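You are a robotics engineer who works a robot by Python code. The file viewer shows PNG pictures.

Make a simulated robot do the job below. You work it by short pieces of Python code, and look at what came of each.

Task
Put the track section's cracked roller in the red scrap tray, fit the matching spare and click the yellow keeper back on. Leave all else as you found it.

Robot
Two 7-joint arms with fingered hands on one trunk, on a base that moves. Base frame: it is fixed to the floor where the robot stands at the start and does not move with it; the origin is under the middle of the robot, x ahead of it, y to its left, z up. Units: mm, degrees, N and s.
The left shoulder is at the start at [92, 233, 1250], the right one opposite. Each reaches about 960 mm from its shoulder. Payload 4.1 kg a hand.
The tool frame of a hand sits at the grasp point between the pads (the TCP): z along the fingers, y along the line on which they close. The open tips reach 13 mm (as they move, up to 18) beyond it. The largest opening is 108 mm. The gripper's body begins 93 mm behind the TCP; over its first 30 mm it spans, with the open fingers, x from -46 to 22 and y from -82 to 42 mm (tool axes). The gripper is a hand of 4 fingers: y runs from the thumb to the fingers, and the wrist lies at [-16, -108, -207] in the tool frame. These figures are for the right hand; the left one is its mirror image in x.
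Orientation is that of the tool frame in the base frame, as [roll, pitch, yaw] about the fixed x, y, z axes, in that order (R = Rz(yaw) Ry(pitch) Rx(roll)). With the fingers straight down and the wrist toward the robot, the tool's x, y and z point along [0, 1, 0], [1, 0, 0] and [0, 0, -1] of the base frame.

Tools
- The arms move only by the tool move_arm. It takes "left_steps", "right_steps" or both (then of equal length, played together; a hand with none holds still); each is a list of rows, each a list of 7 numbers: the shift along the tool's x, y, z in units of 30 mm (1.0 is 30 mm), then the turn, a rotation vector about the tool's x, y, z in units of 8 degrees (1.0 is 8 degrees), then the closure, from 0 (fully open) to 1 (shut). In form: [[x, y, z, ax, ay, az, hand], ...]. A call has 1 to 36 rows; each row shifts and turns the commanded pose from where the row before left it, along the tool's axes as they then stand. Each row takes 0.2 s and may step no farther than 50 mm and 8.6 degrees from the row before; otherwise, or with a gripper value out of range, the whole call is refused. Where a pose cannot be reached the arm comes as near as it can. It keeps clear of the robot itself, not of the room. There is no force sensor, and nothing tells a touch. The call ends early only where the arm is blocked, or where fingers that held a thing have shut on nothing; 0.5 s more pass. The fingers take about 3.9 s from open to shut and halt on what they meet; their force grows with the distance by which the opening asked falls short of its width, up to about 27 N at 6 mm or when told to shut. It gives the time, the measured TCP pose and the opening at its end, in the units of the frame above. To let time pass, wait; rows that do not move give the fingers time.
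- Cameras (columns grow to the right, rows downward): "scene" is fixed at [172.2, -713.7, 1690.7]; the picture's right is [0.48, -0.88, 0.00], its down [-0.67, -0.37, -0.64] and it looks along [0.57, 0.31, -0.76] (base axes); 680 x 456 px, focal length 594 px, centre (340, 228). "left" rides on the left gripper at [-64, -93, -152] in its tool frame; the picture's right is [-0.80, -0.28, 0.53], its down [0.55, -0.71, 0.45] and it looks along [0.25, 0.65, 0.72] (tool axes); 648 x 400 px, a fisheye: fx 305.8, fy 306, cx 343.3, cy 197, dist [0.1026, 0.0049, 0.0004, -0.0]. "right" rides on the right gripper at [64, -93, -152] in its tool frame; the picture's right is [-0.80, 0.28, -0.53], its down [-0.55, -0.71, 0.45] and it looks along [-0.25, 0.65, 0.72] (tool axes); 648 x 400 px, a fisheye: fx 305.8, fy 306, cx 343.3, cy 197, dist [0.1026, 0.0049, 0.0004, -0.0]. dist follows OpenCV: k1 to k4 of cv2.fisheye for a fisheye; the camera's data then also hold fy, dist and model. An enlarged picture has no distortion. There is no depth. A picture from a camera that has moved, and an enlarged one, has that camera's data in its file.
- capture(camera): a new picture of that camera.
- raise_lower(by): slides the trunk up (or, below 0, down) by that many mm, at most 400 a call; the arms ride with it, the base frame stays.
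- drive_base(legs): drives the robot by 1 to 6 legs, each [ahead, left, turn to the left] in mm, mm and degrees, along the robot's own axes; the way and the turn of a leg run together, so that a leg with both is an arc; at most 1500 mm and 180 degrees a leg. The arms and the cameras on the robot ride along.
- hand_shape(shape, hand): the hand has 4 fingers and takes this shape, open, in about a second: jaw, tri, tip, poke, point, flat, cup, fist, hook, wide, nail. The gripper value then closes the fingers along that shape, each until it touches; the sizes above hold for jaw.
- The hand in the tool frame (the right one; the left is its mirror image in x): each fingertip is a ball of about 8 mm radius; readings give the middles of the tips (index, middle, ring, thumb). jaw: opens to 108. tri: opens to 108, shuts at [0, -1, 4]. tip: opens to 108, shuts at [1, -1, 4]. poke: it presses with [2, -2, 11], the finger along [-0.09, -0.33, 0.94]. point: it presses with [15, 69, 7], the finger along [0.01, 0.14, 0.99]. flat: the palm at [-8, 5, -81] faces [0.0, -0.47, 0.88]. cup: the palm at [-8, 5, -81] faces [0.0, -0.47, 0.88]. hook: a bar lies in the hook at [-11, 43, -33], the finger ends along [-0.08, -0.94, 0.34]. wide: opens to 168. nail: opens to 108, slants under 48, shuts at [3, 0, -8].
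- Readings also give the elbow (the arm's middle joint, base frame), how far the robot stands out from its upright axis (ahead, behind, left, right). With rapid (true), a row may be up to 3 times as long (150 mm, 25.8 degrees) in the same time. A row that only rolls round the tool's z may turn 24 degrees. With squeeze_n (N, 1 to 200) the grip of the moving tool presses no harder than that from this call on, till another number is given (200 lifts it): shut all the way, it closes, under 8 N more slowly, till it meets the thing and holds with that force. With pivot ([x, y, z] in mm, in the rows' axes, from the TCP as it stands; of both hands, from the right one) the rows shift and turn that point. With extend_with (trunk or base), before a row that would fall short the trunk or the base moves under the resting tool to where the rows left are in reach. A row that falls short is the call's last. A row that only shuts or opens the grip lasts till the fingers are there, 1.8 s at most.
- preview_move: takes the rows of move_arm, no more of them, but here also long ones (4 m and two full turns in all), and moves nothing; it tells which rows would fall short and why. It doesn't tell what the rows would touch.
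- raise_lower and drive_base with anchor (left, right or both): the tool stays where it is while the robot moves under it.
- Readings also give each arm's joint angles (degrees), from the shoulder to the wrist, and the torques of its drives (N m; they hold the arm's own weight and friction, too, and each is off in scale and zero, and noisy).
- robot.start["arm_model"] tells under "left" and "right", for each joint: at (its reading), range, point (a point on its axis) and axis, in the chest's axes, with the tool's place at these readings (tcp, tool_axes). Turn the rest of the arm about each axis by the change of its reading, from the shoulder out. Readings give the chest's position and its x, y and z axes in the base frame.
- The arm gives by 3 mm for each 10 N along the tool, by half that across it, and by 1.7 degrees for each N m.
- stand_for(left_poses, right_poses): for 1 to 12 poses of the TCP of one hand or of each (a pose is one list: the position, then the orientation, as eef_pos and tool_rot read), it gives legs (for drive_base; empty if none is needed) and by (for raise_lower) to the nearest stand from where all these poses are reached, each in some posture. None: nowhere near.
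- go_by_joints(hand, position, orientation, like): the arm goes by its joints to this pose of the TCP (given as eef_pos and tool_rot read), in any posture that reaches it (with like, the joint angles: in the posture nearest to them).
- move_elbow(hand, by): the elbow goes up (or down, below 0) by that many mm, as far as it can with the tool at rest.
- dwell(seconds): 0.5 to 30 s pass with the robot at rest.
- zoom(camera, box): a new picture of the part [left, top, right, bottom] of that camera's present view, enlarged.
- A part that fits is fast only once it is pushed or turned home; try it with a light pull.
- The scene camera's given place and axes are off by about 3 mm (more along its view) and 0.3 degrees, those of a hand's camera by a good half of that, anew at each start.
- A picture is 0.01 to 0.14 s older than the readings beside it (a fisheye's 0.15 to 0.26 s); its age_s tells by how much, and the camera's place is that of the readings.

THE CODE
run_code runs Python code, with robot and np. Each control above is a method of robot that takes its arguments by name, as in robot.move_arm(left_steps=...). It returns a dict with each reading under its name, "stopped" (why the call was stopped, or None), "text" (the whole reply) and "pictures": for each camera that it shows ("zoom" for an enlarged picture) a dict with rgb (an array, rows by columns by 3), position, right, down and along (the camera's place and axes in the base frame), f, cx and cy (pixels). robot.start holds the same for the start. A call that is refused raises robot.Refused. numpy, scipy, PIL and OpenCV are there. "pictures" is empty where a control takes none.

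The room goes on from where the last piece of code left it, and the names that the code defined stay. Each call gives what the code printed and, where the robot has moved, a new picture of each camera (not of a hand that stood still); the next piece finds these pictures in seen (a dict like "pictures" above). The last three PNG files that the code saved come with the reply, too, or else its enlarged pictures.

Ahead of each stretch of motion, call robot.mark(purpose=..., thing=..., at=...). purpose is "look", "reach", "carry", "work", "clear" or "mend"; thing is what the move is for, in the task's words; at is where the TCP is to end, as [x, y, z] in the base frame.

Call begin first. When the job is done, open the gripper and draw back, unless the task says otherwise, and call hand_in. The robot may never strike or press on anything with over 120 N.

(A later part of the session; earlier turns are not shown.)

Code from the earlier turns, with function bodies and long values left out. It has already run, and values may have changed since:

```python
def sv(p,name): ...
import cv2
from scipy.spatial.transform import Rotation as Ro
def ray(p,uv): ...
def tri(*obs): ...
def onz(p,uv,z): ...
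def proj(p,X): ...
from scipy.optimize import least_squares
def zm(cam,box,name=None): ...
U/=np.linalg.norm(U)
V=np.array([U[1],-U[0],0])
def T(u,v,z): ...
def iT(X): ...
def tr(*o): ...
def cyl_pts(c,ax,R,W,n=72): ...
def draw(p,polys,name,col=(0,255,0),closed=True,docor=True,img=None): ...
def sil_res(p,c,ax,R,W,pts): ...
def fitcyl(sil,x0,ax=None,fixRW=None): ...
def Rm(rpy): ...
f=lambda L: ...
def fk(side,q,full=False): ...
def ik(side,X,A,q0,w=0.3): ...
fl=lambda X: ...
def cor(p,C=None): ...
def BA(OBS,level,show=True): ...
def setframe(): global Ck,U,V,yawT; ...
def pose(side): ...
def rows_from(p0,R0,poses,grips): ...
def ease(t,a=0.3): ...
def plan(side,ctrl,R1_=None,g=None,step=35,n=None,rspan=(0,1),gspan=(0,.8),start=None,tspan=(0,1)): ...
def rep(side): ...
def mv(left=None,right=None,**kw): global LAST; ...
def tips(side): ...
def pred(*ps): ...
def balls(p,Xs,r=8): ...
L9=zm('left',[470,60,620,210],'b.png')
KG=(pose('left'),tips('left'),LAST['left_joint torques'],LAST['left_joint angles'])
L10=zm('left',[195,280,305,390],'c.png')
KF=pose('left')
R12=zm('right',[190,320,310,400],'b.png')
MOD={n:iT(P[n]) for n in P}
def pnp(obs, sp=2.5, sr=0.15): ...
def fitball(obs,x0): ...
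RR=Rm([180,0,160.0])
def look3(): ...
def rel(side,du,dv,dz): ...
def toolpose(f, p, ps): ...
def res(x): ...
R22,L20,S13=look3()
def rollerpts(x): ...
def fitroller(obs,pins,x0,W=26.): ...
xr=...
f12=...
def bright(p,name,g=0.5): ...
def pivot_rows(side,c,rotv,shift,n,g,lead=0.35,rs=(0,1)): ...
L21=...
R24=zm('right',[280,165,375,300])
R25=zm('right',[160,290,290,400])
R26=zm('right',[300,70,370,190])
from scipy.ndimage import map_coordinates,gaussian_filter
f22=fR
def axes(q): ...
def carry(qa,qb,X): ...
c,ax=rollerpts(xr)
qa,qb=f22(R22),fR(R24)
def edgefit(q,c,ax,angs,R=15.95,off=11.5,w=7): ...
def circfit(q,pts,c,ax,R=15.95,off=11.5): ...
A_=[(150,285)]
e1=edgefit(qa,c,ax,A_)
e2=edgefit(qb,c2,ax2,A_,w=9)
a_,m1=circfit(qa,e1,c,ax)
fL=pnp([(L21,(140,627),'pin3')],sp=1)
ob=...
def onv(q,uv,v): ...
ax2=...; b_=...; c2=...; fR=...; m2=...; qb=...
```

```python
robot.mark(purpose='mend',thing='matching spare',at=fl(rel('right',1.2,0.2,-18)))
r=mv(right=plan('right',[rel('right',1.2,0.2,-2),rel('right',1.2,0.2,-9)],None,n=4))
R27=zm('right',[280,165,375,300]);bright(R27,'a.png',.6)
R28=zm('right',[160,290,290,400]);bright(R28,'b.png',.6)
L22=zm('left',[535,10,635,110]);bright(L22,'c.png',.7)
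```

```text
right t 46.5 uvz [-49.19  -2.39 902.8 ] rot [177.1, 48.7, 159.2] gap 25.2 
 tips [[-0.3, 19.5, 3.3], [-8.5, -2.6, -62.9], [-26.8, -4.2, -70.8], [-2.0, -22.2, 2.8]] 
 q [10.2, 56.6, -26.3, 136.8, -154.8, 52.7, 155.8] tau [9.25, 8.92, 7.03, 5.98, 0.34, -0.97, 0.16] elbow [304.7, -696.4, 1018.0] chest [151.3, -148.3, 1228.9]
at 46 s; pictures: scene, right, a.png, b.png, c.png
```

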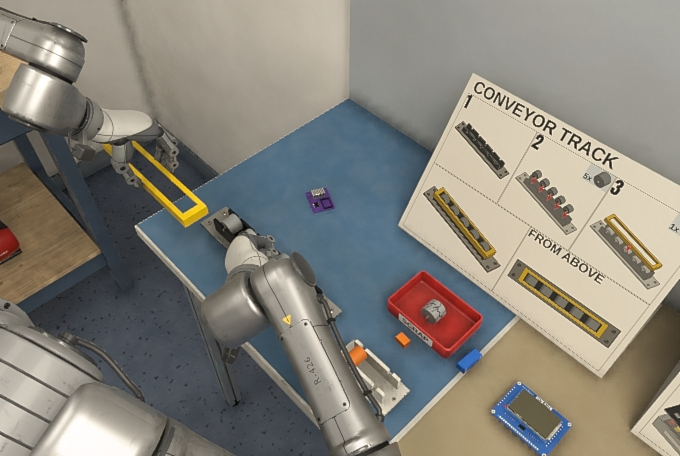

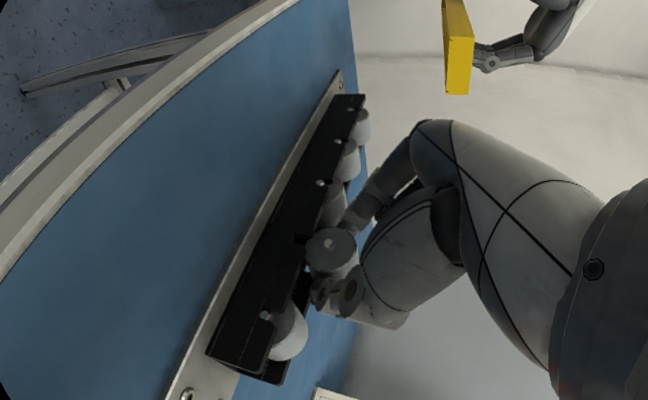

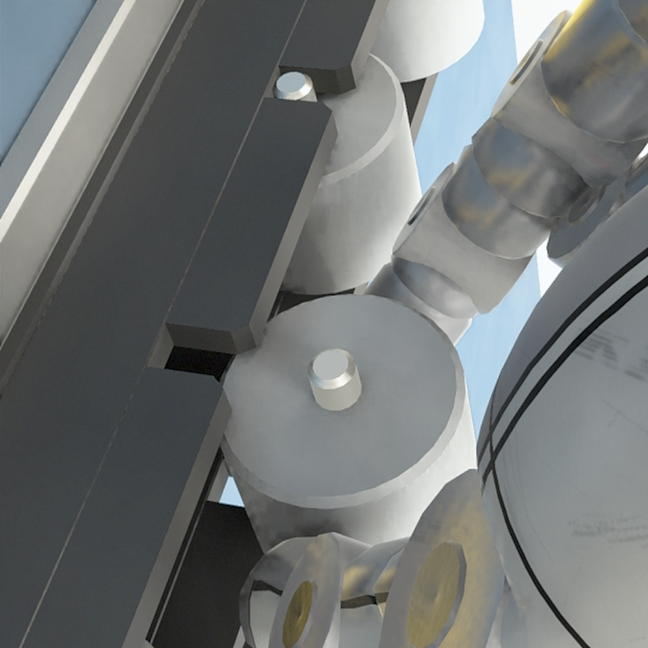

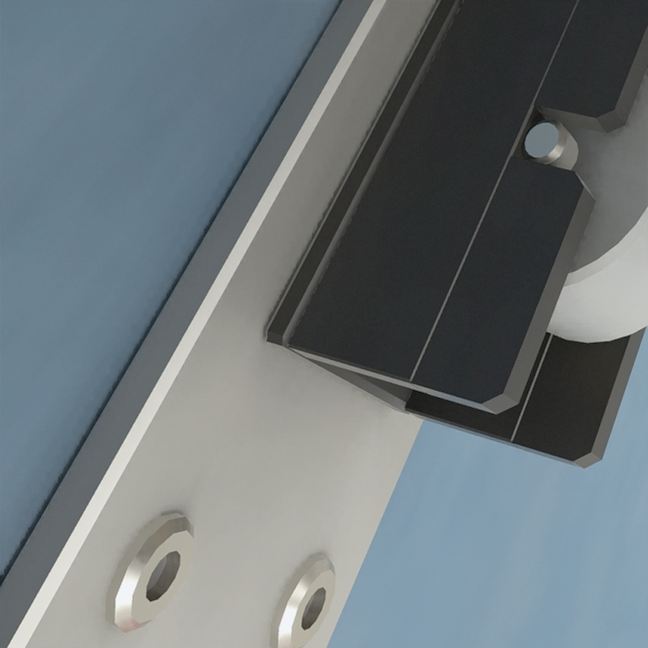

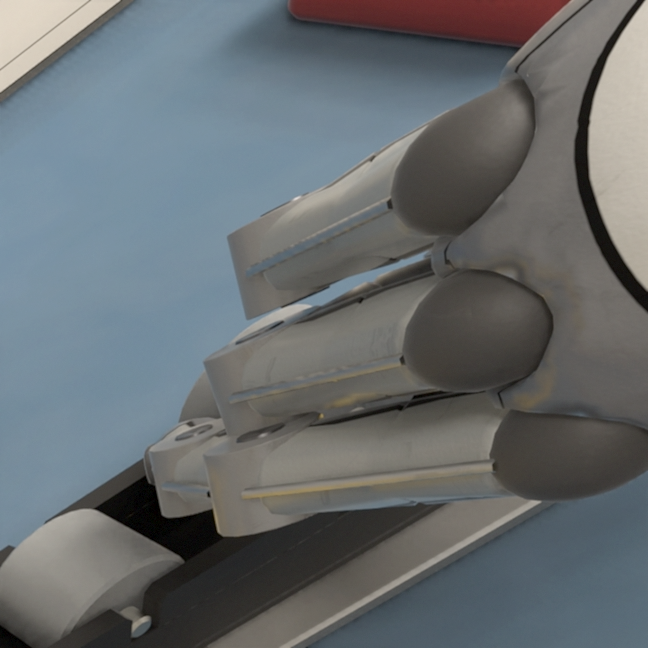

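```python
fR=pnp([(R28,(163,574),'sc_ll'),(R28,(314,608),'sc_hl'),(R28,(540,139),'pin5'),(R27,(292,82),'pin3')],sp=4,sr=.3);qc=fR(R27)
c3=carry(qb,qc,b_);print(iT(c3),'slot',(onv(qc,(166,323),-18.3)+onv(qc,(147,366),-18.3))/2,'pin',onv(qc,(331,363),-18.0))
for n,x in dict(thumbDIP=(-81,-7.61+9.5,912.45),idxDIP=(-17.79,-4.97+8,904.92)).items(): print(n,iT(carry(qa,qc,T(*x))))
```

```text
pnp right [ 0.82 -0.5  -0.65 -0.22 -0.2   0.26] rms mm 0.3
[-47.59   0.27 898.62] slot [-48.23 -18.3  876.01] pin [-47.28 -18.   898.94]
thumbDIP [-81.5  -14.69 912.81]
idxDIP [-18.32  -8.02 908.64]
at 46 s; pictures: none, as the robot has not moved
```

```python
r=mv(right=plan('right',[rel('right',-0.9,0.1,-9.5)],None,n=4))
R29=zm('right',[280,165,375,300]);bright(R29,'a.png',.6)
R30=zm('right',[250,260,350,380]);bright(R30,'b.png',.6)
L23=zm('left',[535,10,635,110]);bright(L23,'c.png',.7)
```

```text
right t 47.8 uvz [-50.18  -0.51 892.4 ] rot [177.1, 48.8, 159.2] gap 25.2 
 tips [[-0.3, 19.5, 3.3], [-8.5, -2.6, -62.9], [-26.8, -4.2, -70.8], [-2.0, -22.2, 2.8]] 
 q [5.7, 51.9, -21.8, 135.2, -152.9, 52.3, 148.1] tau [8.04, 8.41, 7.02, 6.22, 0.46, -0.85, 0.15] elbow [278.6, -681.7, 989.9] chest [149.7, -148.3, 1228.6]
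at 48 s; pictures: scene, right, a.png, b.png, c.png
```

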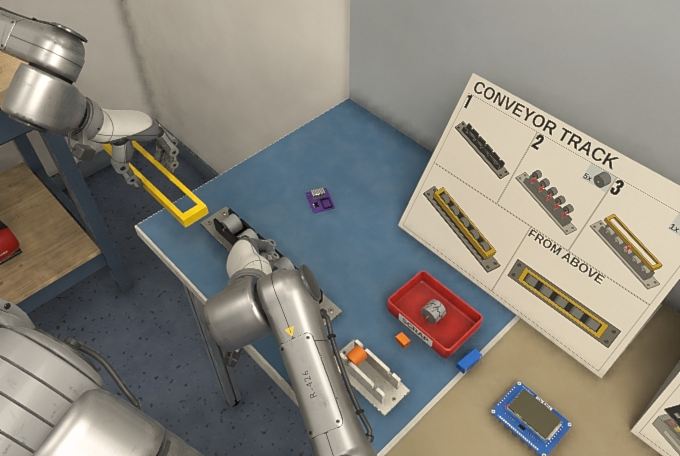

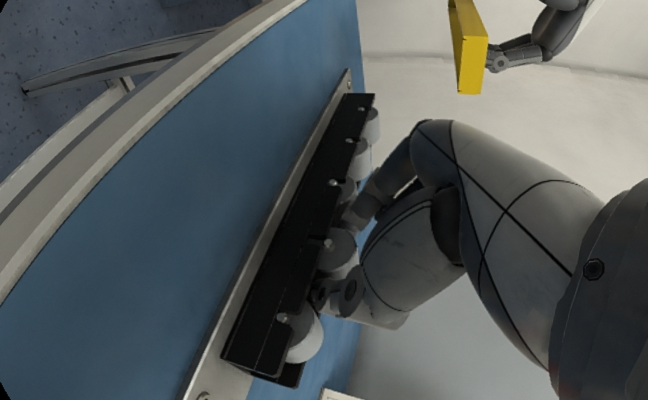

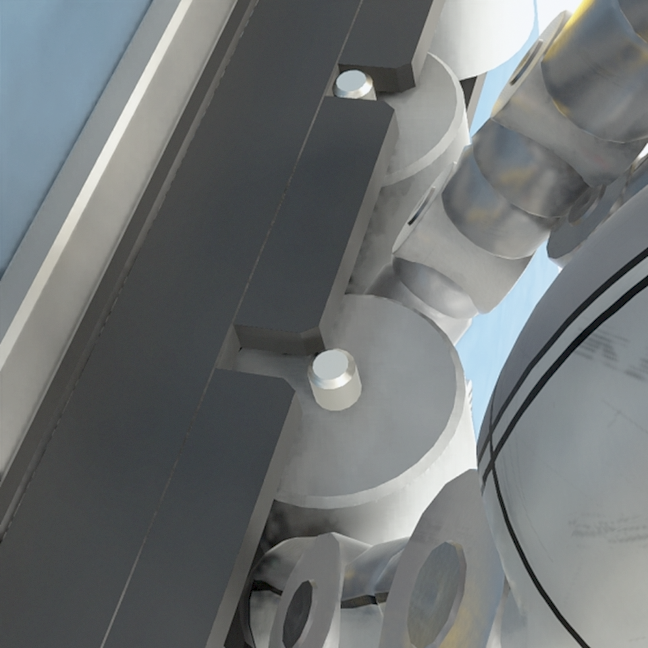

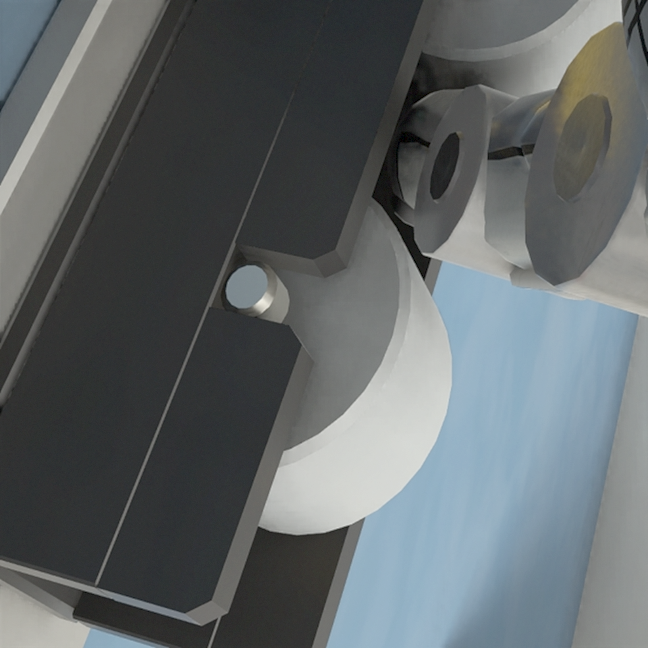

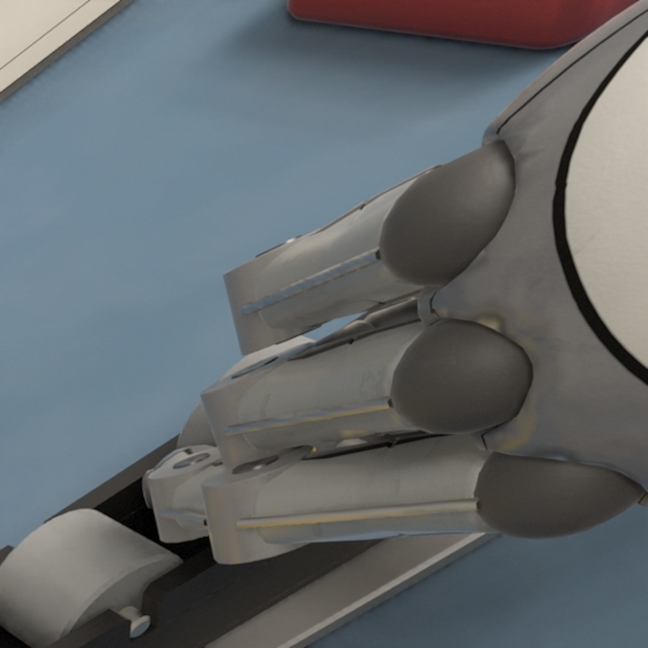

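```python
robot.mark(purpose='clear',thing='matching spare',at=fl(pose('right')[0]))
r=mv(right=[[0,0,0,0,0,0,0.67]])
R31=zm('right',[280,165,375,300]);bright(R31,'a.png',.6)
L24=zm('left',[535,10,635,110]);bright(L24,'c.png',.7)
```

```text
right t 49.3 uvz [-50.27  -0.79 892.6 ] rot [177.1, 48.8, 159.2] gap 35.7 
 tips [[-0.3, 25.4, 4.7], [-9.4, -4.1, -58.8], [-26.8, -5.4, -67.5], [-2.5, -25.6, 2.2]] 
 q [5.6, 52.0, -21.8, 135.3, -152.9, 52.3, 148.2] tau [8.67, 9.03, 6.91, 5.7, 0.52, -0.83, 0.14] elbow [278.6, -681.7, 989.9] chest [149.7, -148.3, 1228.6]
at 49 s; pictures: scene, right, a.png, c.png
```

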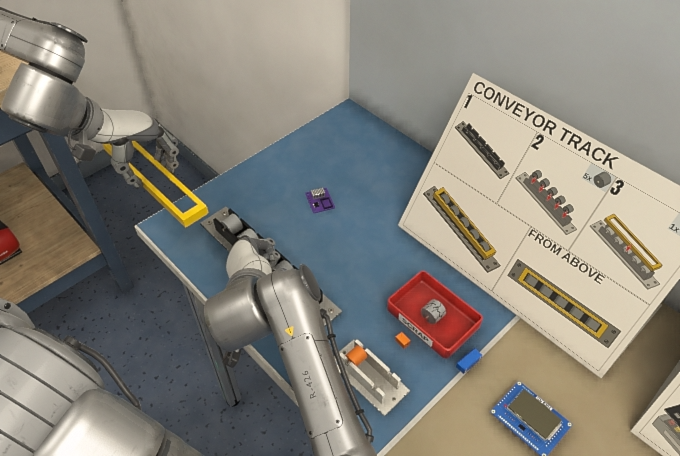

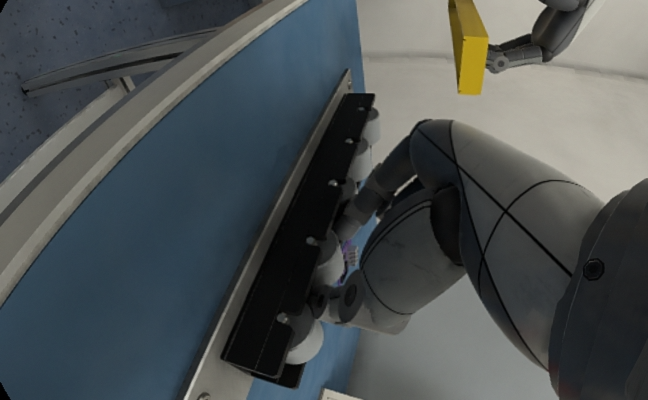

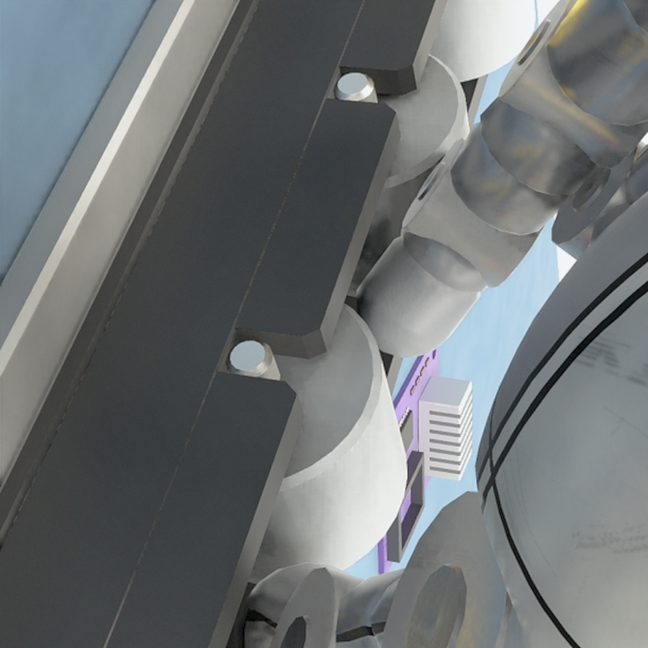

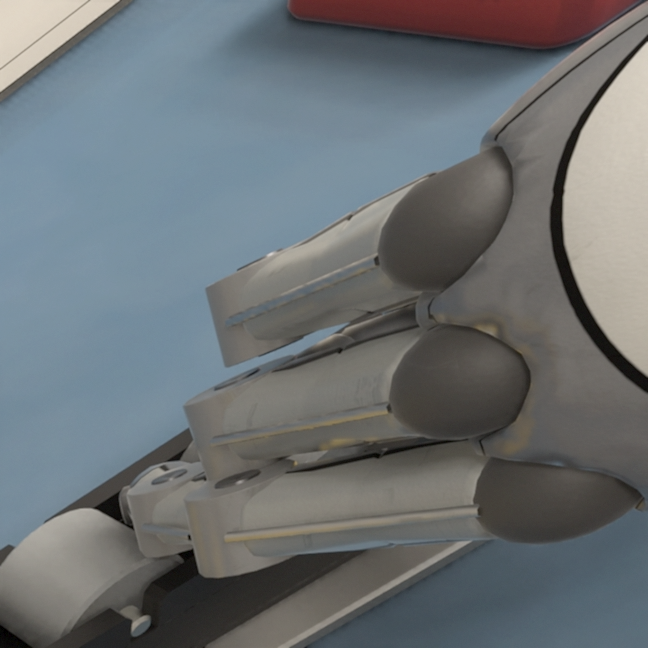

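```python
p_,R_=pose('right')
parkR=T(-265,62,950)
rows=plan('right',[p_+[0,0,75],T(-120,20,975),parkR],RR,g=0.,n=15,rspan=(.2,1),gspan=(.25,1))
t=robot.preview_move(right_steps=rows)['text'];print(t);print(np.array([iT(p) for p in plan.pts]).round(0).tolist())
if t.startswith('every'):
    robot.mark(purpose='clear',thing='matching spare',at=fl(parkR))
    r=mv(right=rows)
    S15=zm('scene',[205,200,340,335],'a.png');L25=zm('left',[530,30,648,148]);bright(L25,'b.png',.7)
    R32=zm('right',[270,30,400,160]);bright(R32,'c.png',.7)
```

```text
every row is in reach
right fingertips at the last pose, as now bent (base frame): [[644.0, -544.0, 947.0], [642.0, -574.0, 1010.0], [659.0, -582.0, 1018.0], [628.0, -593.0, 948.0]]
[[-50.0, -1.0, 896.0], [-51.0, -1.0, 905.0], [-52.0, -0.0, 920.0], [-56.0, 1.0, 940.0], [-68.0, 4.0, 963.0], [-91.0, 11.0, 972.0], [-117.0, 19.0, 971.0], [-143.0, 27.0, 968.0], [-169.0, 34.0, 965.0], [-194.0, 42.0, 961.0], [-219.0, 49.0, 958.0], [-239.0, 55.0, 954.0], [-254.0, 59.0, 952.0], [-262.0, 61.0, 950.0], [-265.0, 62.0, 950.0]]
right t 52.8 uvz [-266.25   62.08  949.8 ] rot [-179.9, -0.1, 159.9] gap 94.3 
 tips [[0.2, 54.1, 3.6], [-8.4, -3.7, -51.4], [-26.6, -7.8, -59.7], [-6.1, -53.0, 3.2]] 
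 q [9.3, 69.6, -4.5, 93.4, -76.9, 78.5, 116.1] tau [11.74, 17.06, 9.84, 2.77, 1.52, -0.19, 0.12] elbow [287.0, -740.7, 1102.0] chest [150.6, -149.6, 1228.7]
at 53 s; pictures: scene, right, a.png, b.png, c.png
```

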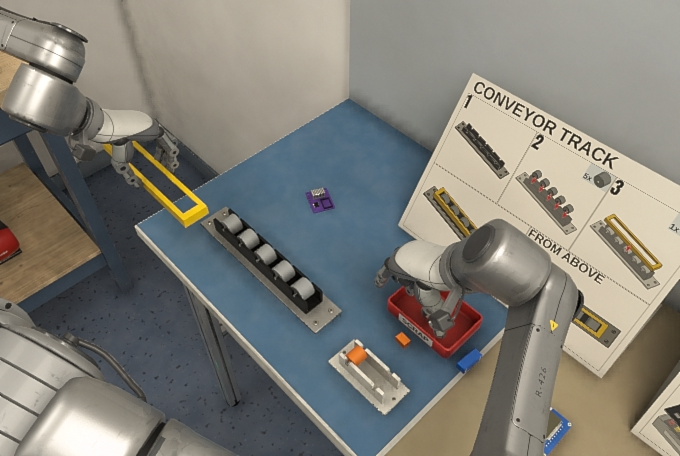

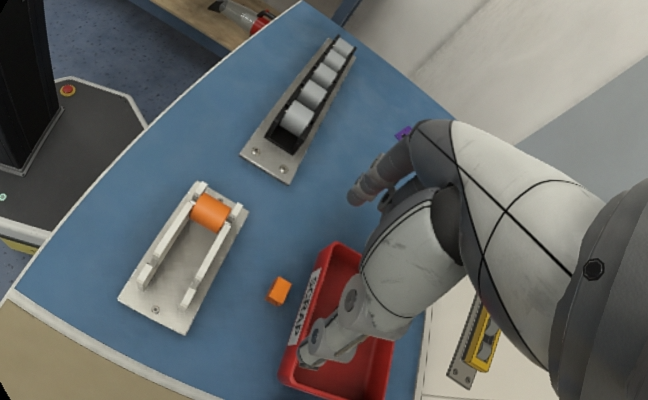

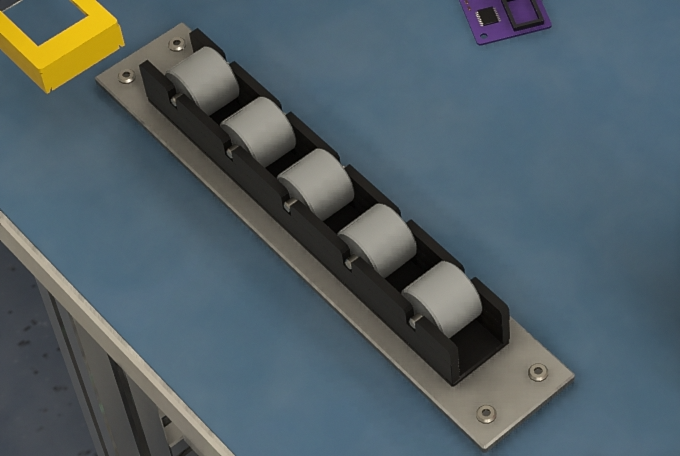

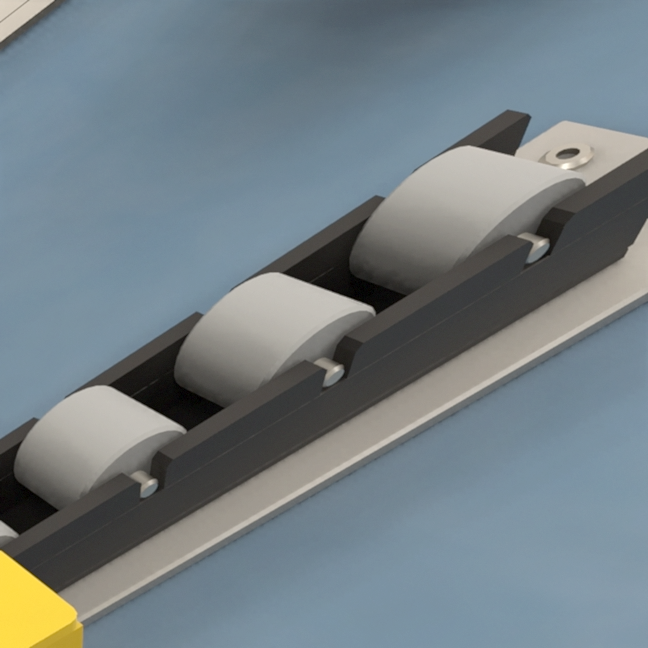

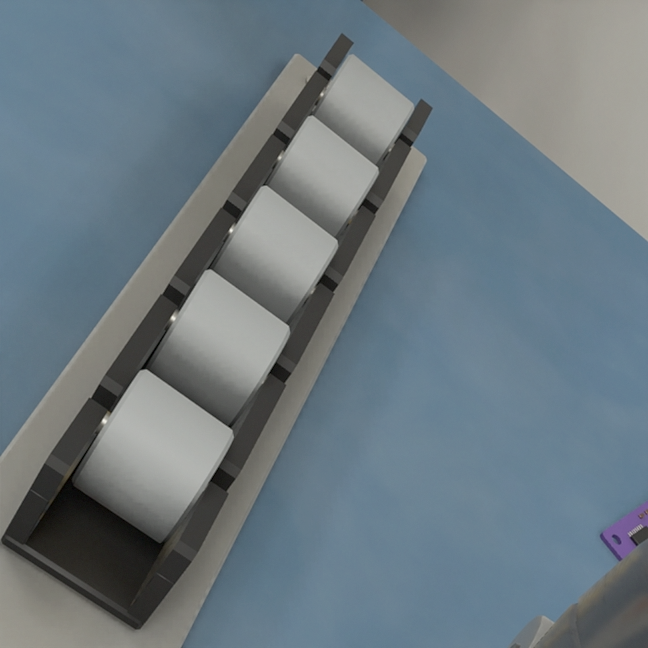

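```python
pg,Rg=KG[0];print(iT(pg),iT(KF[0]),Rg.as_euler('xyz',degrees=True))
hovK=pg+[0,0,20]+0.5*U
g_=iT(pg)
rows=plan('left',[T(g_[0]+25,g_[1]-8,975),T(g_[0]+.5,g_[1],960),hovK],Rg,n=13)
t=robot.preview_move(left_steps=rows)['text'];print(t);print(np.array([iT(p) for p in plan.pts]).round(0).tolist())
robot.mark(purpose='carry',thing='yellow keeper',at=fl(pg))
r=mv(left=rows)
def lookK():
    a=zm('left',[470,60,620,210],'a.png');b=zm('left',[195,280,305,390],'b.png');c=zm('right',[235,15,385,185]);bright(c,'c.png',.7);return a,b,c
L26,L27,R33=lookK()
```

```text
[ -4.56  -4.47 887.8 ] [ -5.52  -6.16 903.8 ] [179.9  -0.2  72.3]
every row is in reach
left fingertips at the last pose, as now bent (base frame): [[675.0, -316.0, 903.0], [682.0, -299.0, 903.0], [687.0, -282.0, 907.0], [627.0, -289.0, 904.0]]
[[199.0, -71.0, 975.0], [189.0, -68.0, 975.0], [171.0, -62.0, 975.0], [146.0, -54.0, 974.0], [118.0, -44.0, 974.0], [90.0, -35.0, 974.0], [62.0, -26.0, 973.0], [34.0, -17.0, 971.0], [6.0, -8.0, 966.0], [-2.0, -5.0, 942.0], [-4.0, -5.0, 923.0], [-4.0, -4.0, 912.0], [-4.0, -4.0, 908.0]]
left t 56.1 uvz [ -0.92  -6.87 905.6 ] rot [-180.0, -0.2, 72.4] gap 38.5 
 tips [[-9.2, 30.0, 4.1], [10.3, 30.7, 3.7], [26.9, 30.5, -1.0], [1.7, -24.3, 2.8]] 
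 q [79.2, 16.8, -77.3, 100.5, -138.2, 82.4, -95.9] tau [15.27, 5.61, 6.85, 0.63, -0.19, -0.02, -0.16] elbow [616.3, 75.4, 1175.2] chest [151.7, -151.0, 1230.4]
at 56 s; pictures: scene, left, a.png, b.png, c.png
```

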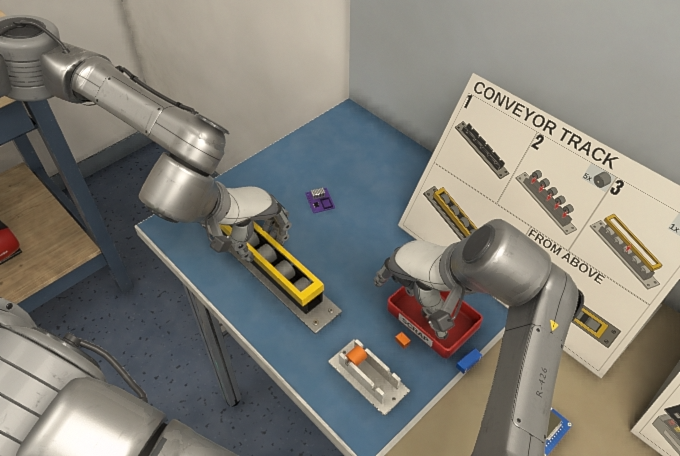

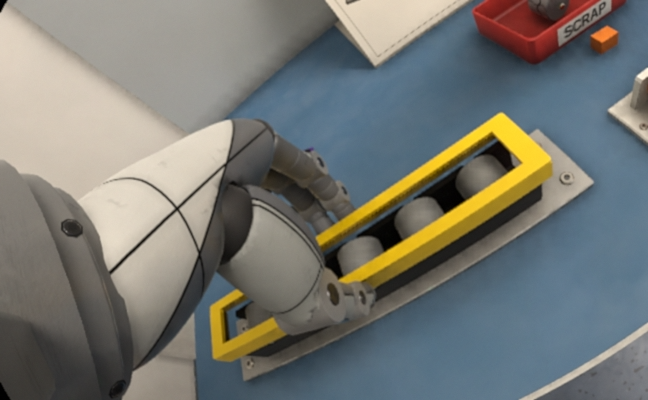

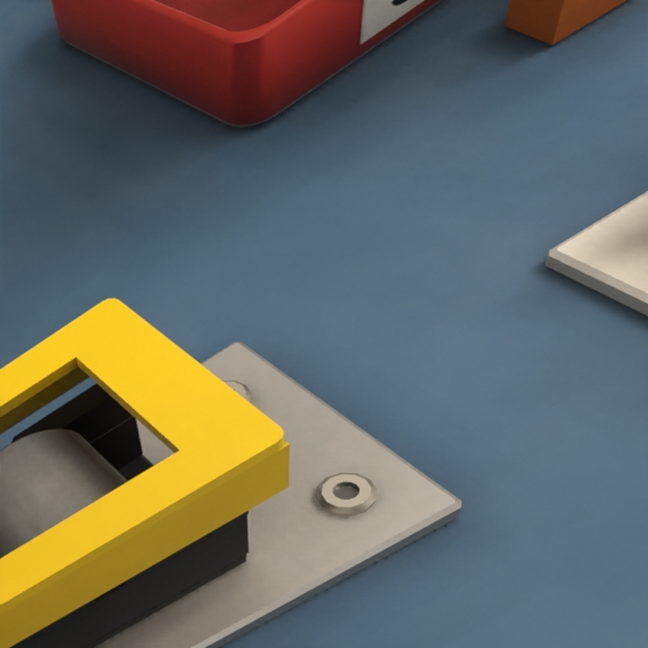

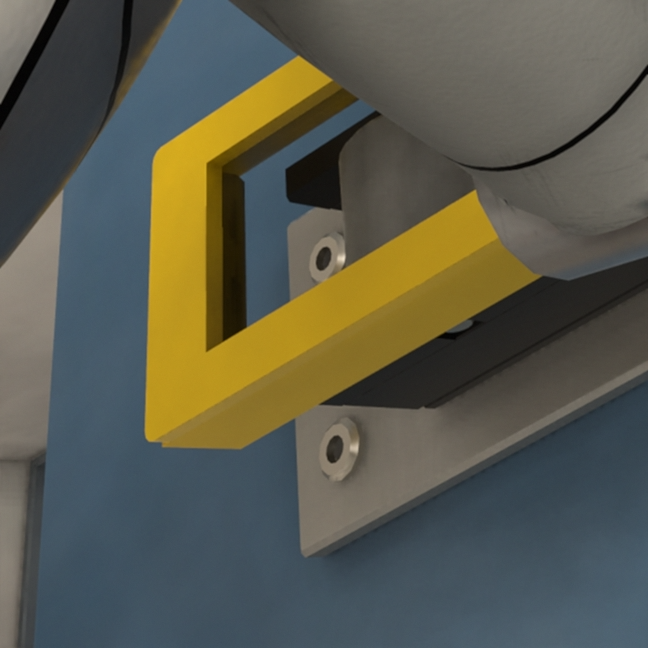

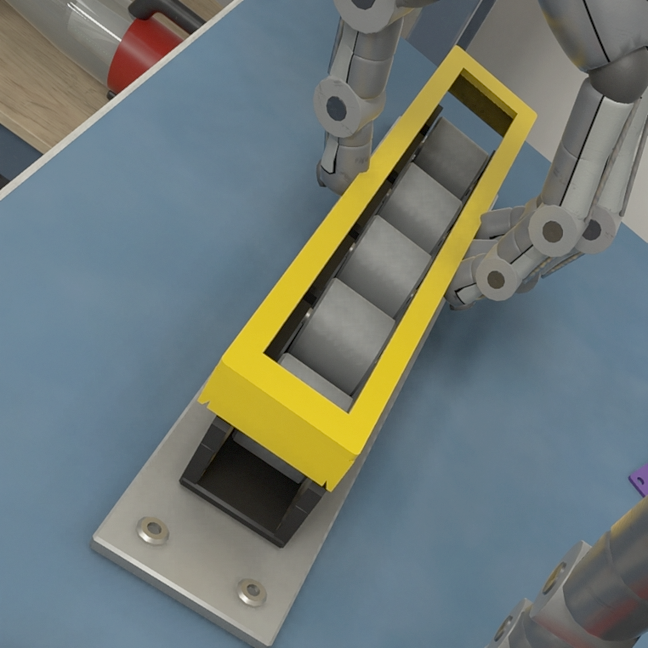

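```python
S16=zm('scene',[255,255,355,340],'a.png');S17=zm('scene',[190,185,270,245],'b.png')
R34=zm('right',[300,20,380,100]);bright(R34,'c.png',.7);pred(S16,S17,R34)
```

```text
{'in_ll': [330.7, 231.6], 'in_hl': [402.5, 176.5], 'bot_ll': [342.6, 305.3], 'sc_ll': [397.8, 359.8], 'sc_hl': [480.4, 293.9], 'pl_ll': [396.2, 415.8], 'crack': [231.8, 86.7], 'rack_s1': [551.5, 520.0], 'pin3': [83.8, 35.1], 'pin4': [180.4, 124.7], 'pin5': [281.4, 218.2]}
{'in_lh': [244.9, 258.6], 'in_hh': [344.9, 195.0], 'sc_lh': [181.5, 282.7], 'sc_hh': [295.4, 210.8], 'pin3': [547.0, 581.7]}
{'in_lh': [328.7, 137.0], 'in_hh': [438.6, 227.8], 'sc_lh': [279.4, 200.6], 'crack': [128.1, 571.7], 'sc_hh': [397.6, 296.6], 'pin3': [119.4, 417.1], 'pin4': [28.7, 550.0]}
at 56 s; pictures: a.png, b.png, c.png
```

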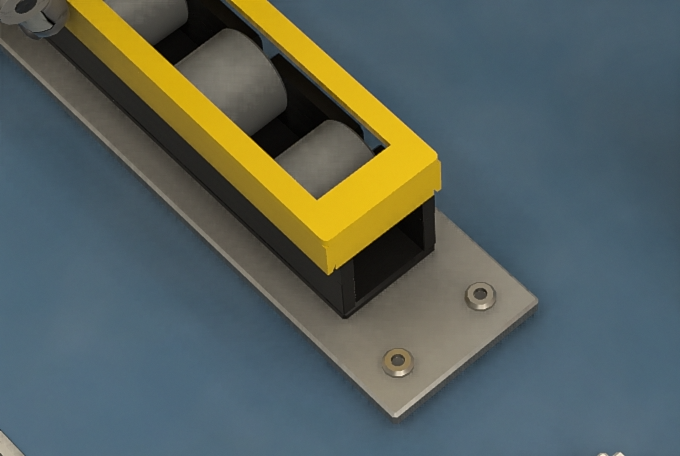

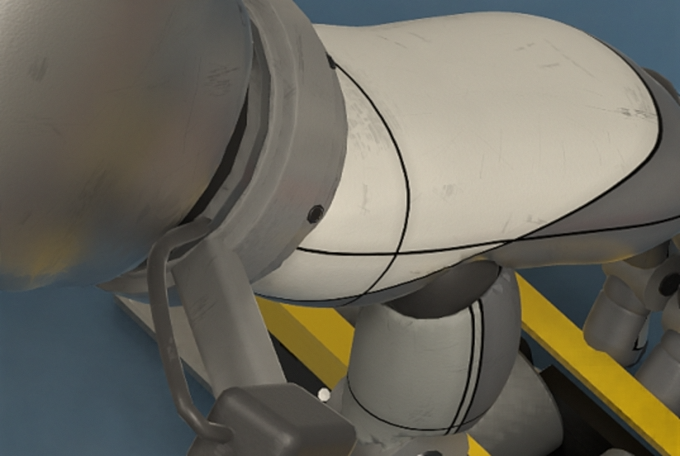

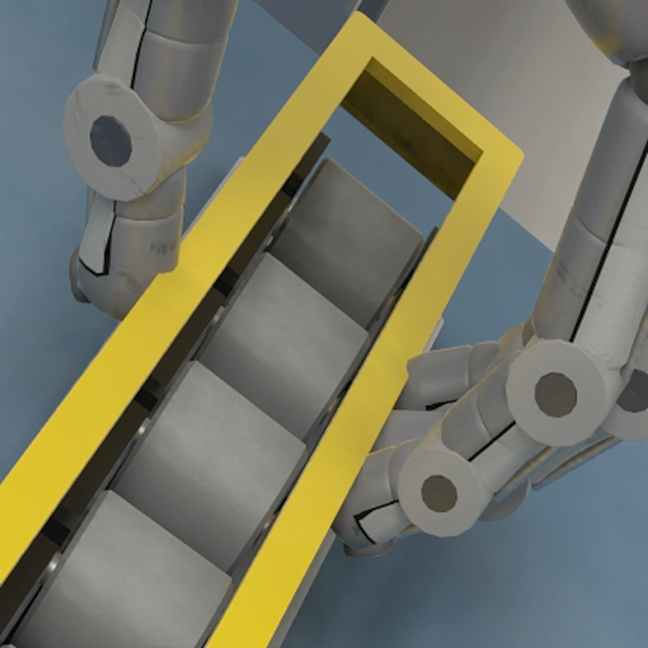

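```python
fRk=pnp([(R33,(153,528),'sc_ll'),(R33,(252,591),'sc_hl'),(R33,(93,539),'pl_ll'),(R34,(243,157),(159.6,-29.3,853)),(R34,(444,321),(159.6,29.5,853))],sp=3,sr=.3)
fLk=pnp([(L26,(346,490),'sc_ll'),(L27,(335,448),'sc_lh'),(L27,(324,257),'sc_hh')],sp=3,sr=.3)
fSk=pnp([(S16,(397,360),'sc_ll'),(S16,(481,294),'sc_hl')],sp=1)
KO=dict(in_ll=[(fLk(L26),(179,451)),(fRk(R33),(262,352)),(fSk(S16),(317,200))],in_hl=[(fLk(L26),(77,358)),(fRk(R33),(348,413)),(fSk(S16),(390,145))],in_lh=[(fLk(L27),(206,352)),(fRk(R34),(372,57))],in_hh=[(fLk(L27),(206,163)),(fRk(R34),(483,151))])
for n,o in KO.items():
    X,e=tri(*o);print(n,iT(X)-MOD[n],e)
f9_=pnp([(L9,(349,451),'sc_ll'),(L9,(219,353),'sc_hl'),(L10,(243,461),'sc_lh'),(L9,(171,446),'in_ll'),(L9,(69,355),'in_hl'),(L10,(206,354),'in_lh'),(L10,(205,165),'in_hh')],sp=3,sr=.3)
for n in KO: print(n,'rigid',iT(carry(f9_(L9),fLk(L26),T(*MOD[n])))-MOD[n])
```

```text
pnp right [-0.16 -0.14  1.51  0.03  0.02 -0.09] rms mm 0.12
pnp left [-0.39  0.34 -1.24 -0.02 -0.02  0.04] rms mm 0.01
pnp scene [ 0.03  0.    0.07  0.   -0.   -0.01] rms mm 0.15
in_ll [ 1.53 -2.65 17.96] [0.11 0.19 0.26]
in_hl [ 1.29 -2.84 18.16] [0.16 0.18 0.3 ]
in_lh [ 3.11 -0.95 16.97] [0.42 0.42]
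in_hh [ 2.11 -1.22 17.52] [0.51 0.51]
pnp left [ 0.23 -0.07  0.24 -0.02 -0.01 -0.07] rms mm 0.05
in_ll rigid [ 1.92 -1.41 18.89]
in_hl rigid [ 1.94 -1.41 18.85]
in_lh rigid [ 1.9  -1.57 18.44]
in_hh rigid [ 1.92 -1.57 18.4 ]
at 56 s; pictures: none, as the robot has not moved
```

```python
p_,R_=pose('left')
r=mv(left=plan('left',[rel('left',-2.0,2.1,-2.5)],Ro.from_euler('z',0.35,degrees=True)*R_,n=2))
old=dict(L26=L26,L27=L27,R33=R33,R34=R34,S16=S16)
def snapK(): return dict(L26=zm('left',[470,60,620,210],'a.png'),L27=zm('left',[195,280,305,390],'b.png'),R33=zm('right',[235,15,385,185],'c.png'),R34=zm('right',[300,20,380,100]),S16=zm('scene',[255,255,355,340]))
def track(pa,uv,pb,guess=None,h=14,s=28,yellow=False):
    def g(p):
        a=p['rgb'].astype(np.float32)
        return (a[...,0]-a[...,2]) if yellow else a.mean(2)
    A_,B_=[cv2.copyMakeBorder(g(p),60,60,60,60,cv2.BORDER_REPLICATE) for p in (pa,pb)];u,v=[int(round(x))+60 for x in uv];gu,gv=[int(round(x))+60 for x in (uv if guess is None else guess)]
    m=cv2.matchTemplate(B_[gv-h-s:gv+h+s+1,gu-h-s:gu+h+s+1],A_[v-h:v+h+1,u-h:u+h+1],cv2.TM_CCOEFF_NORMED);_,sc,_,l=cv2.minMaxLoc(m)
    return (gu-60-s+l[0],gv-60-s+l[1]),sc
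FIX={'R':[('R33',(153,528),'sc_ll'),('R33',(252,591),'sc_hl'),('R33',(93,539),'pl_ll')],'L':[('L26',(346,490),'sc_ll'),('L27',(335,448),'sc_lh')],'S':[('S16',(397,360),'sc_ll'),('S16',(481,294),'sc_hl')]}
KC=dict(in_ll=[('L26',(179,451)),('R33',(262,352)),('S16',(317,200))],in_hl=[('L26',(77,358)),('R33',(348,413)),('S16',(390,145))],in_lh=[('L27',(206,352)),('R34',(372,57))],in_hh=[('L27',(206,163)),('R34',(483,151))])
def measK(new,lift):
    F={}
    for c_,L in FIX.items():
        F[c_]=pnp([(new[k],track(old[k],uv,new[k],proj(cor(new[k]),T(*MOD[n]))[0])[0],n) for k,uv,n in L],sp=1.5,sr=.15)
    for n,L in KC.items():
        o=[];sc=[]
        for k,uv in L:
            q=F[k[0]](new[k]);w,s_=track(old[k],uv,new[k],proj(q,T(*MOD[n])+[0,0,lift])[0],h=9,s=20,yellow=True);o.append((q,w));sc.append((w,round(s_,2)))
        X,e=tri(*o);print(n,iT(X)-MOD[n],e,sc)
new=snapK();measK(new,15)
```

```text
left t 57.0 uvz [ -5.46  -3.98 904.1 ] rot [179.9, -0.2, 72.5] gap 38.5 
 tips [[-9.2, 30.0, 4.1], [10.3, 30.7, 3.7], [26.9, 30.5, -1.0], [1.7, -24.3, 2.8]] 
 q [79.2, 16.3, -77.4, 99.7, -138.3, 82.2, -96.0] tau [15.88, 4.81, 6.5, -0.19, -0.15, -0.06, -0.14] elbow [616.1, 69.7, 1173.1] chest [151.7, -151.1, 1230.4]
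pnp right [ 0.16 -0.04  0.34  0.01  0.02 -0.02] rms mm 0.08
pnp left [-0.1   0.15 -0.84 -0.03 -0.01 -0.02] rms mm 0.02
pnp scene [ 0.05  0.    0.15  0.   -0.   -0.01] rms mm 0.15
in_ll [-0.87 -0.93 15.65] [0.03 0.14 0.14] [((179, 451), 1.0), ((260, 366), 1.0), ((328, 206), 1.0)]
in_hl [-1.09 -1.08 15.84] [0.04 0.16 0.17] [((77, 358), 1.0), ((346, 426), 1.0), ((401, 151), 1.0)]
in_lh [ 0.35  0.53 15.11] [0.16 0.16] [((206, 352), 1.0), ((368, 76), 0.99)]
in_hh [-0.27  0.39 15.4 ] [0.26 0.26] [((206, 163), 1.0), ((479, 170), 0.99)]
at 57 s; pictures: scene, left, a.png, b.png, c.png
```

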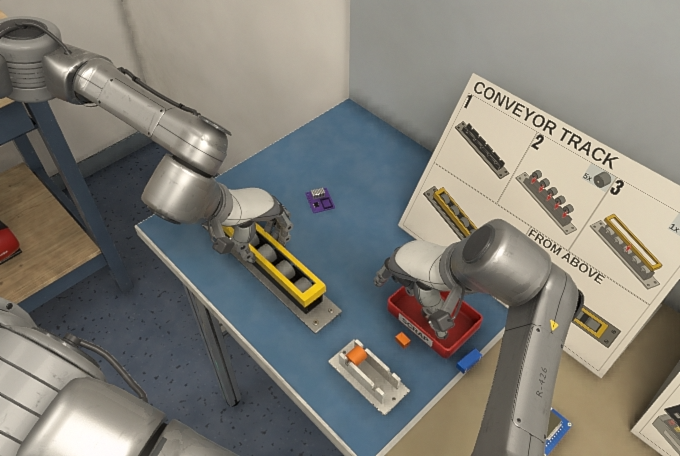

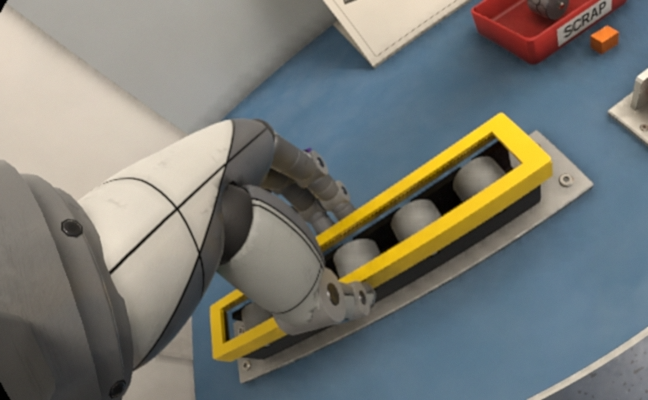

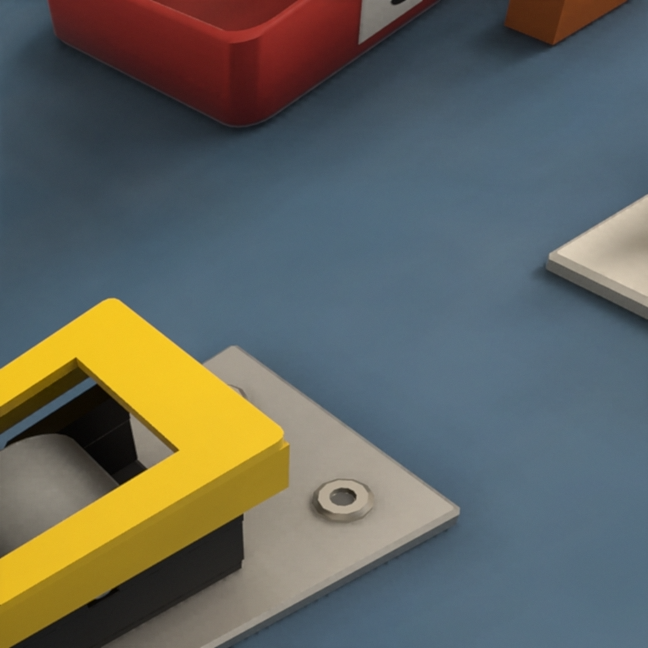

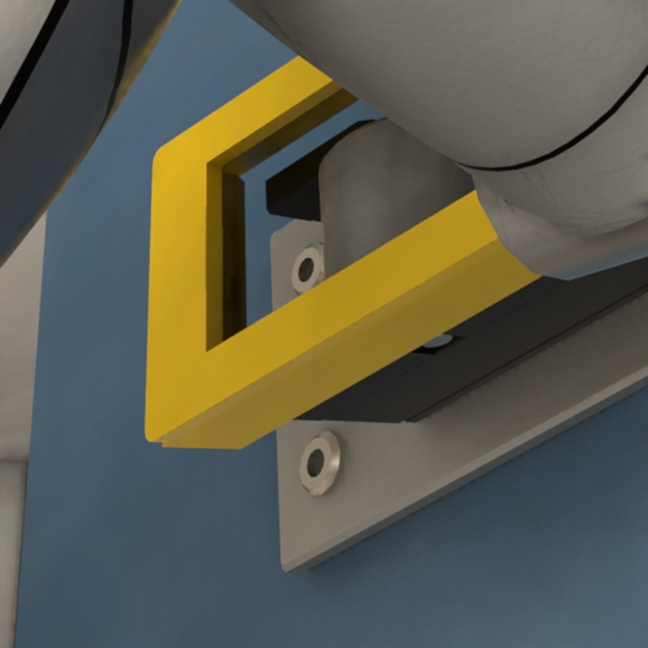

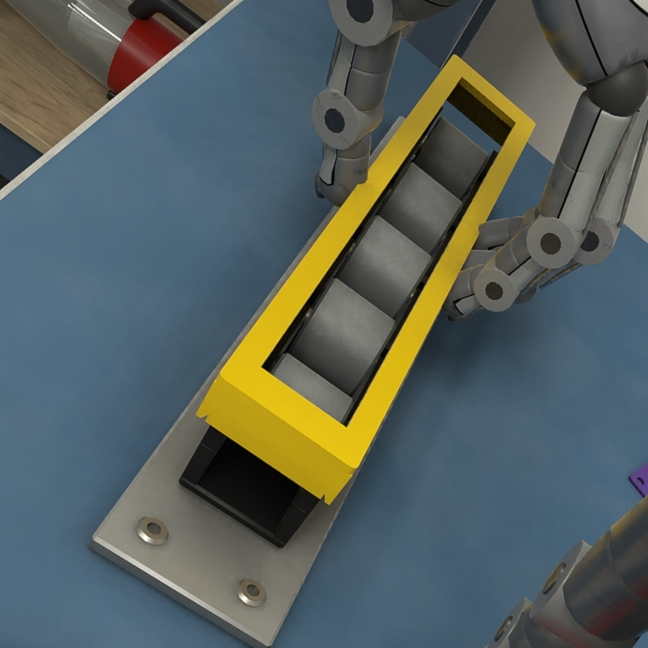

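```python
p_,R_=pose('left')
robot.mark(purpose='work',thing='yellow keeper',at=fl(pg))
r=mv(left=plan('left',[rel('left',.5,.3,-1),rel('left',.5,.3,-11)],Ro.from_euler('z',0.3,degrees=True)*R_,n=5,rspan=(0,.3)))
new=snapK();measK(new,4.5)
```

```text
left t 58.5 uvz [ -4.58  -3.84 893.9 ] rot [-179.9, -0.3, 72.9] gap 38.5 
 tips [[-9.2, 30.0, 4.1], [10.3, 30.7, 3.7], [26.9, 30.5, -1.0], [1.7, -24.3, 2.8]] 
 q [78.5, 15.8, -78.2, 99.0, -139.2, 81.8, -95.5] tau [15.67, 3.0, 7.27, 0.74, -0.09, -0.46, -0.13] elbow [610.8, 70.8, 1169.4] chest [151.8, -150.8, 1230.4]
pnp right [ 0.31 -0.16  0.3   0.02  0.02 -0.02] rms mm 0.08
pnp left [ 0.09  0.9   0.34 -0.02  0.    0.01] rms mm 0.01
pnp scene [ 0.05  0.    0.15  0.   -0.   -0.01] rms mm 0.15
in_ll [-0.38 -0.05  3.55] [0.12 0.2  0.09] [((180, 456), 1.0), ((246, 396), 0.99), ((331, 226), 1.0)]
in_hl [-0.55 -0.31  3.79] [0.07 0.08 0.08] [((79, 362), 0.99), ((329, 453), 0.99), ((403, 171), 0.99)]
in_lh [ 0.19 -0.1   6.09] [0.02 0.02] [((198, 350), 1.0), ((342, 113), 0.99)]
in_hh [ 0.05 -0.23  6.14] [0.02 0.02] [((199, 161), 0.99), ((452, 205), 0.99)]
at 59 s; pictures: scene, left, a.png, b.png, c.png
```

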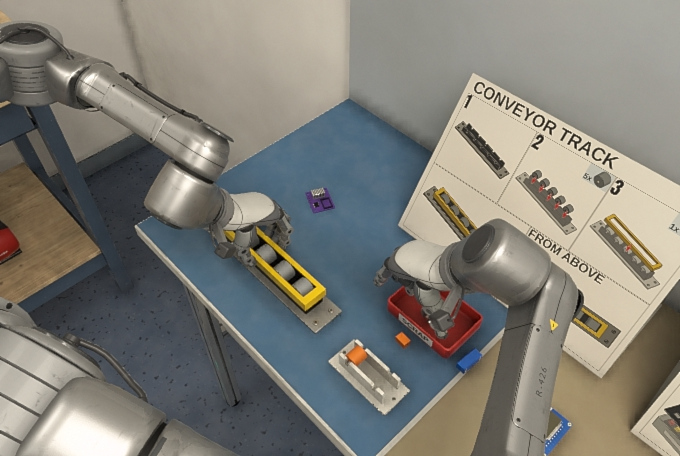

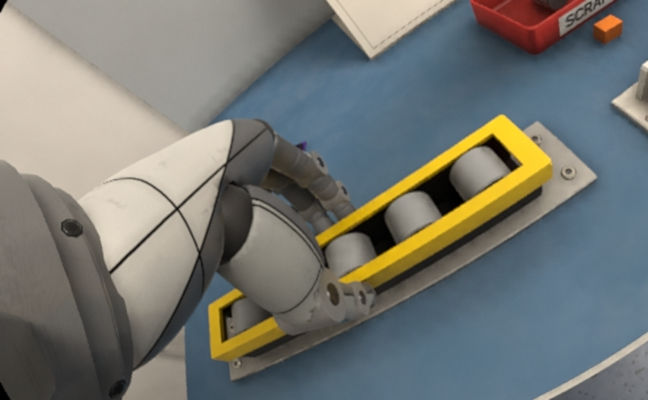

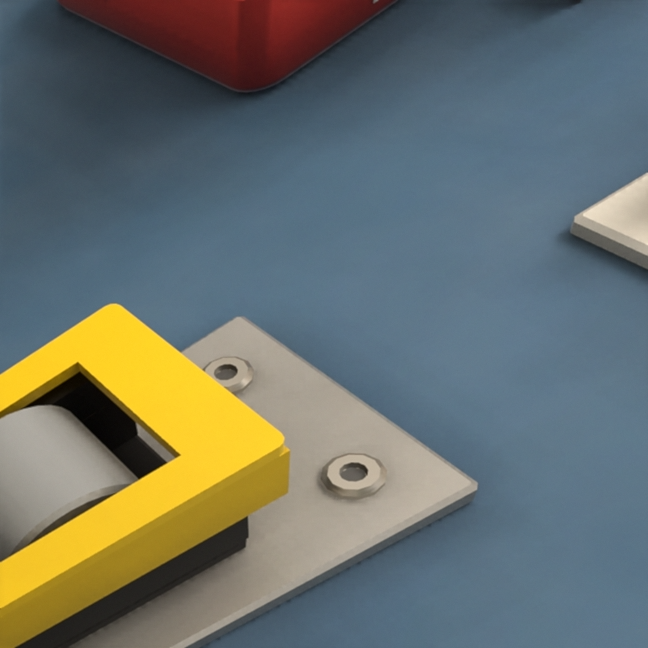

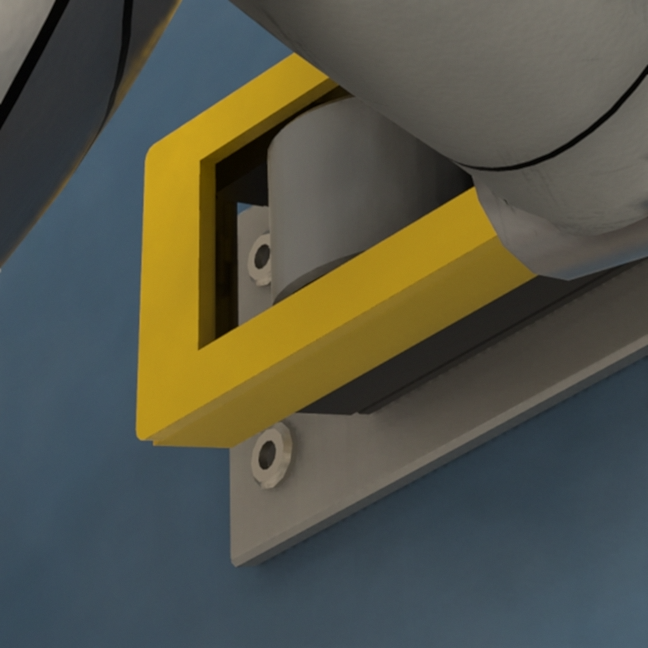

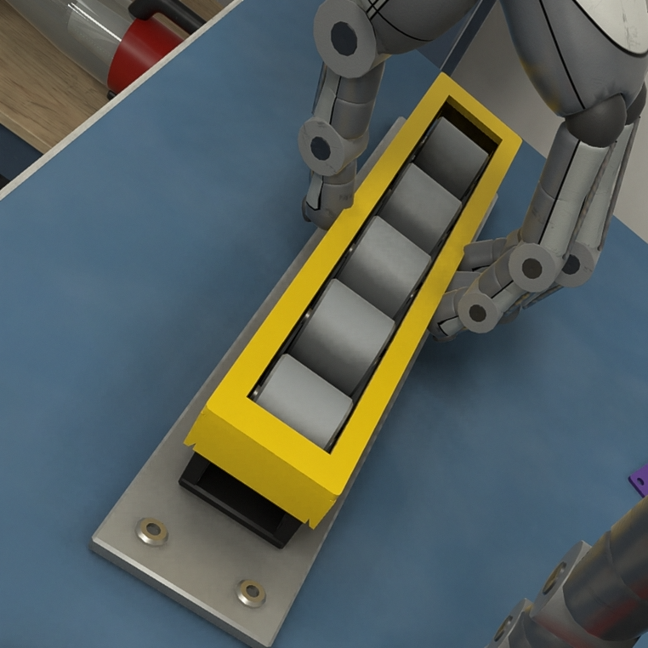

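```python
robot.mark(purpose='work',thing='yellow keeper',at=fl(pg))
r=mv(left=[[0,0,d/30,0,0,0,1.] for d in (2.5,2.5,2,2,1.5,1)])
new=snapK();measK(new,0)
```

```text
left t 60.2 uvz [ -4.55  -3.74 886.8 ] rot [179.9, -0.1, 72.9] gap 38.4 
 tips [[-9.2, 30.0, 4.1], [10.3, 30.7, 3.7], [26.9, 30.5, -1.0], [2.0, -25.1, 3.5]] 
 q [78.1, 15.6, -78.8, 98.5, -139.9, 81.1, -95.3] tau [12.33, 1.28, 4.56, 0.88, 0.34, -0.87, -0.1] elbow [612.2, 68.6, 1167.5] chest [150.0, -149.3, 1229.8]
pnp right [ 0.66  0.12  0.57  0.    0.05 -0.03] rms mm 0.11
pnp left [ 0.88  0.5  -0.29 -0.02  0.04 -0.02] rms mm 0.01
pnp scene [ 0.05  0.    0.15  0.   -0.   -0.01] rms mm 0.15
in_ll [ 0.22  0.09 -0.2 ] [0.09 0.24 0.27] [((178, 452), 0.99), ((244, 405), 1.0), ((331, 232), 1.0)]
in_hl [ 0.15 -0.11 -0.17] [0.14 0.25 0.11] [((77, 359), 0.99), ((327, 462), 1.0), ((402, 177), 0.99)]
in_lh [ 1.27  0.4  -1.09] [0.03 0.03] [((200, 354), 1.0), ((329, 143), 0.99)]
in_hh [ 0.52  0.13 -0.5 ] [0.11 0.11] [((201, 164), 1.0), ((438, 232), 0.99)]
at 60 s; pictures: scene, left, a.png, b.png, c.png
```

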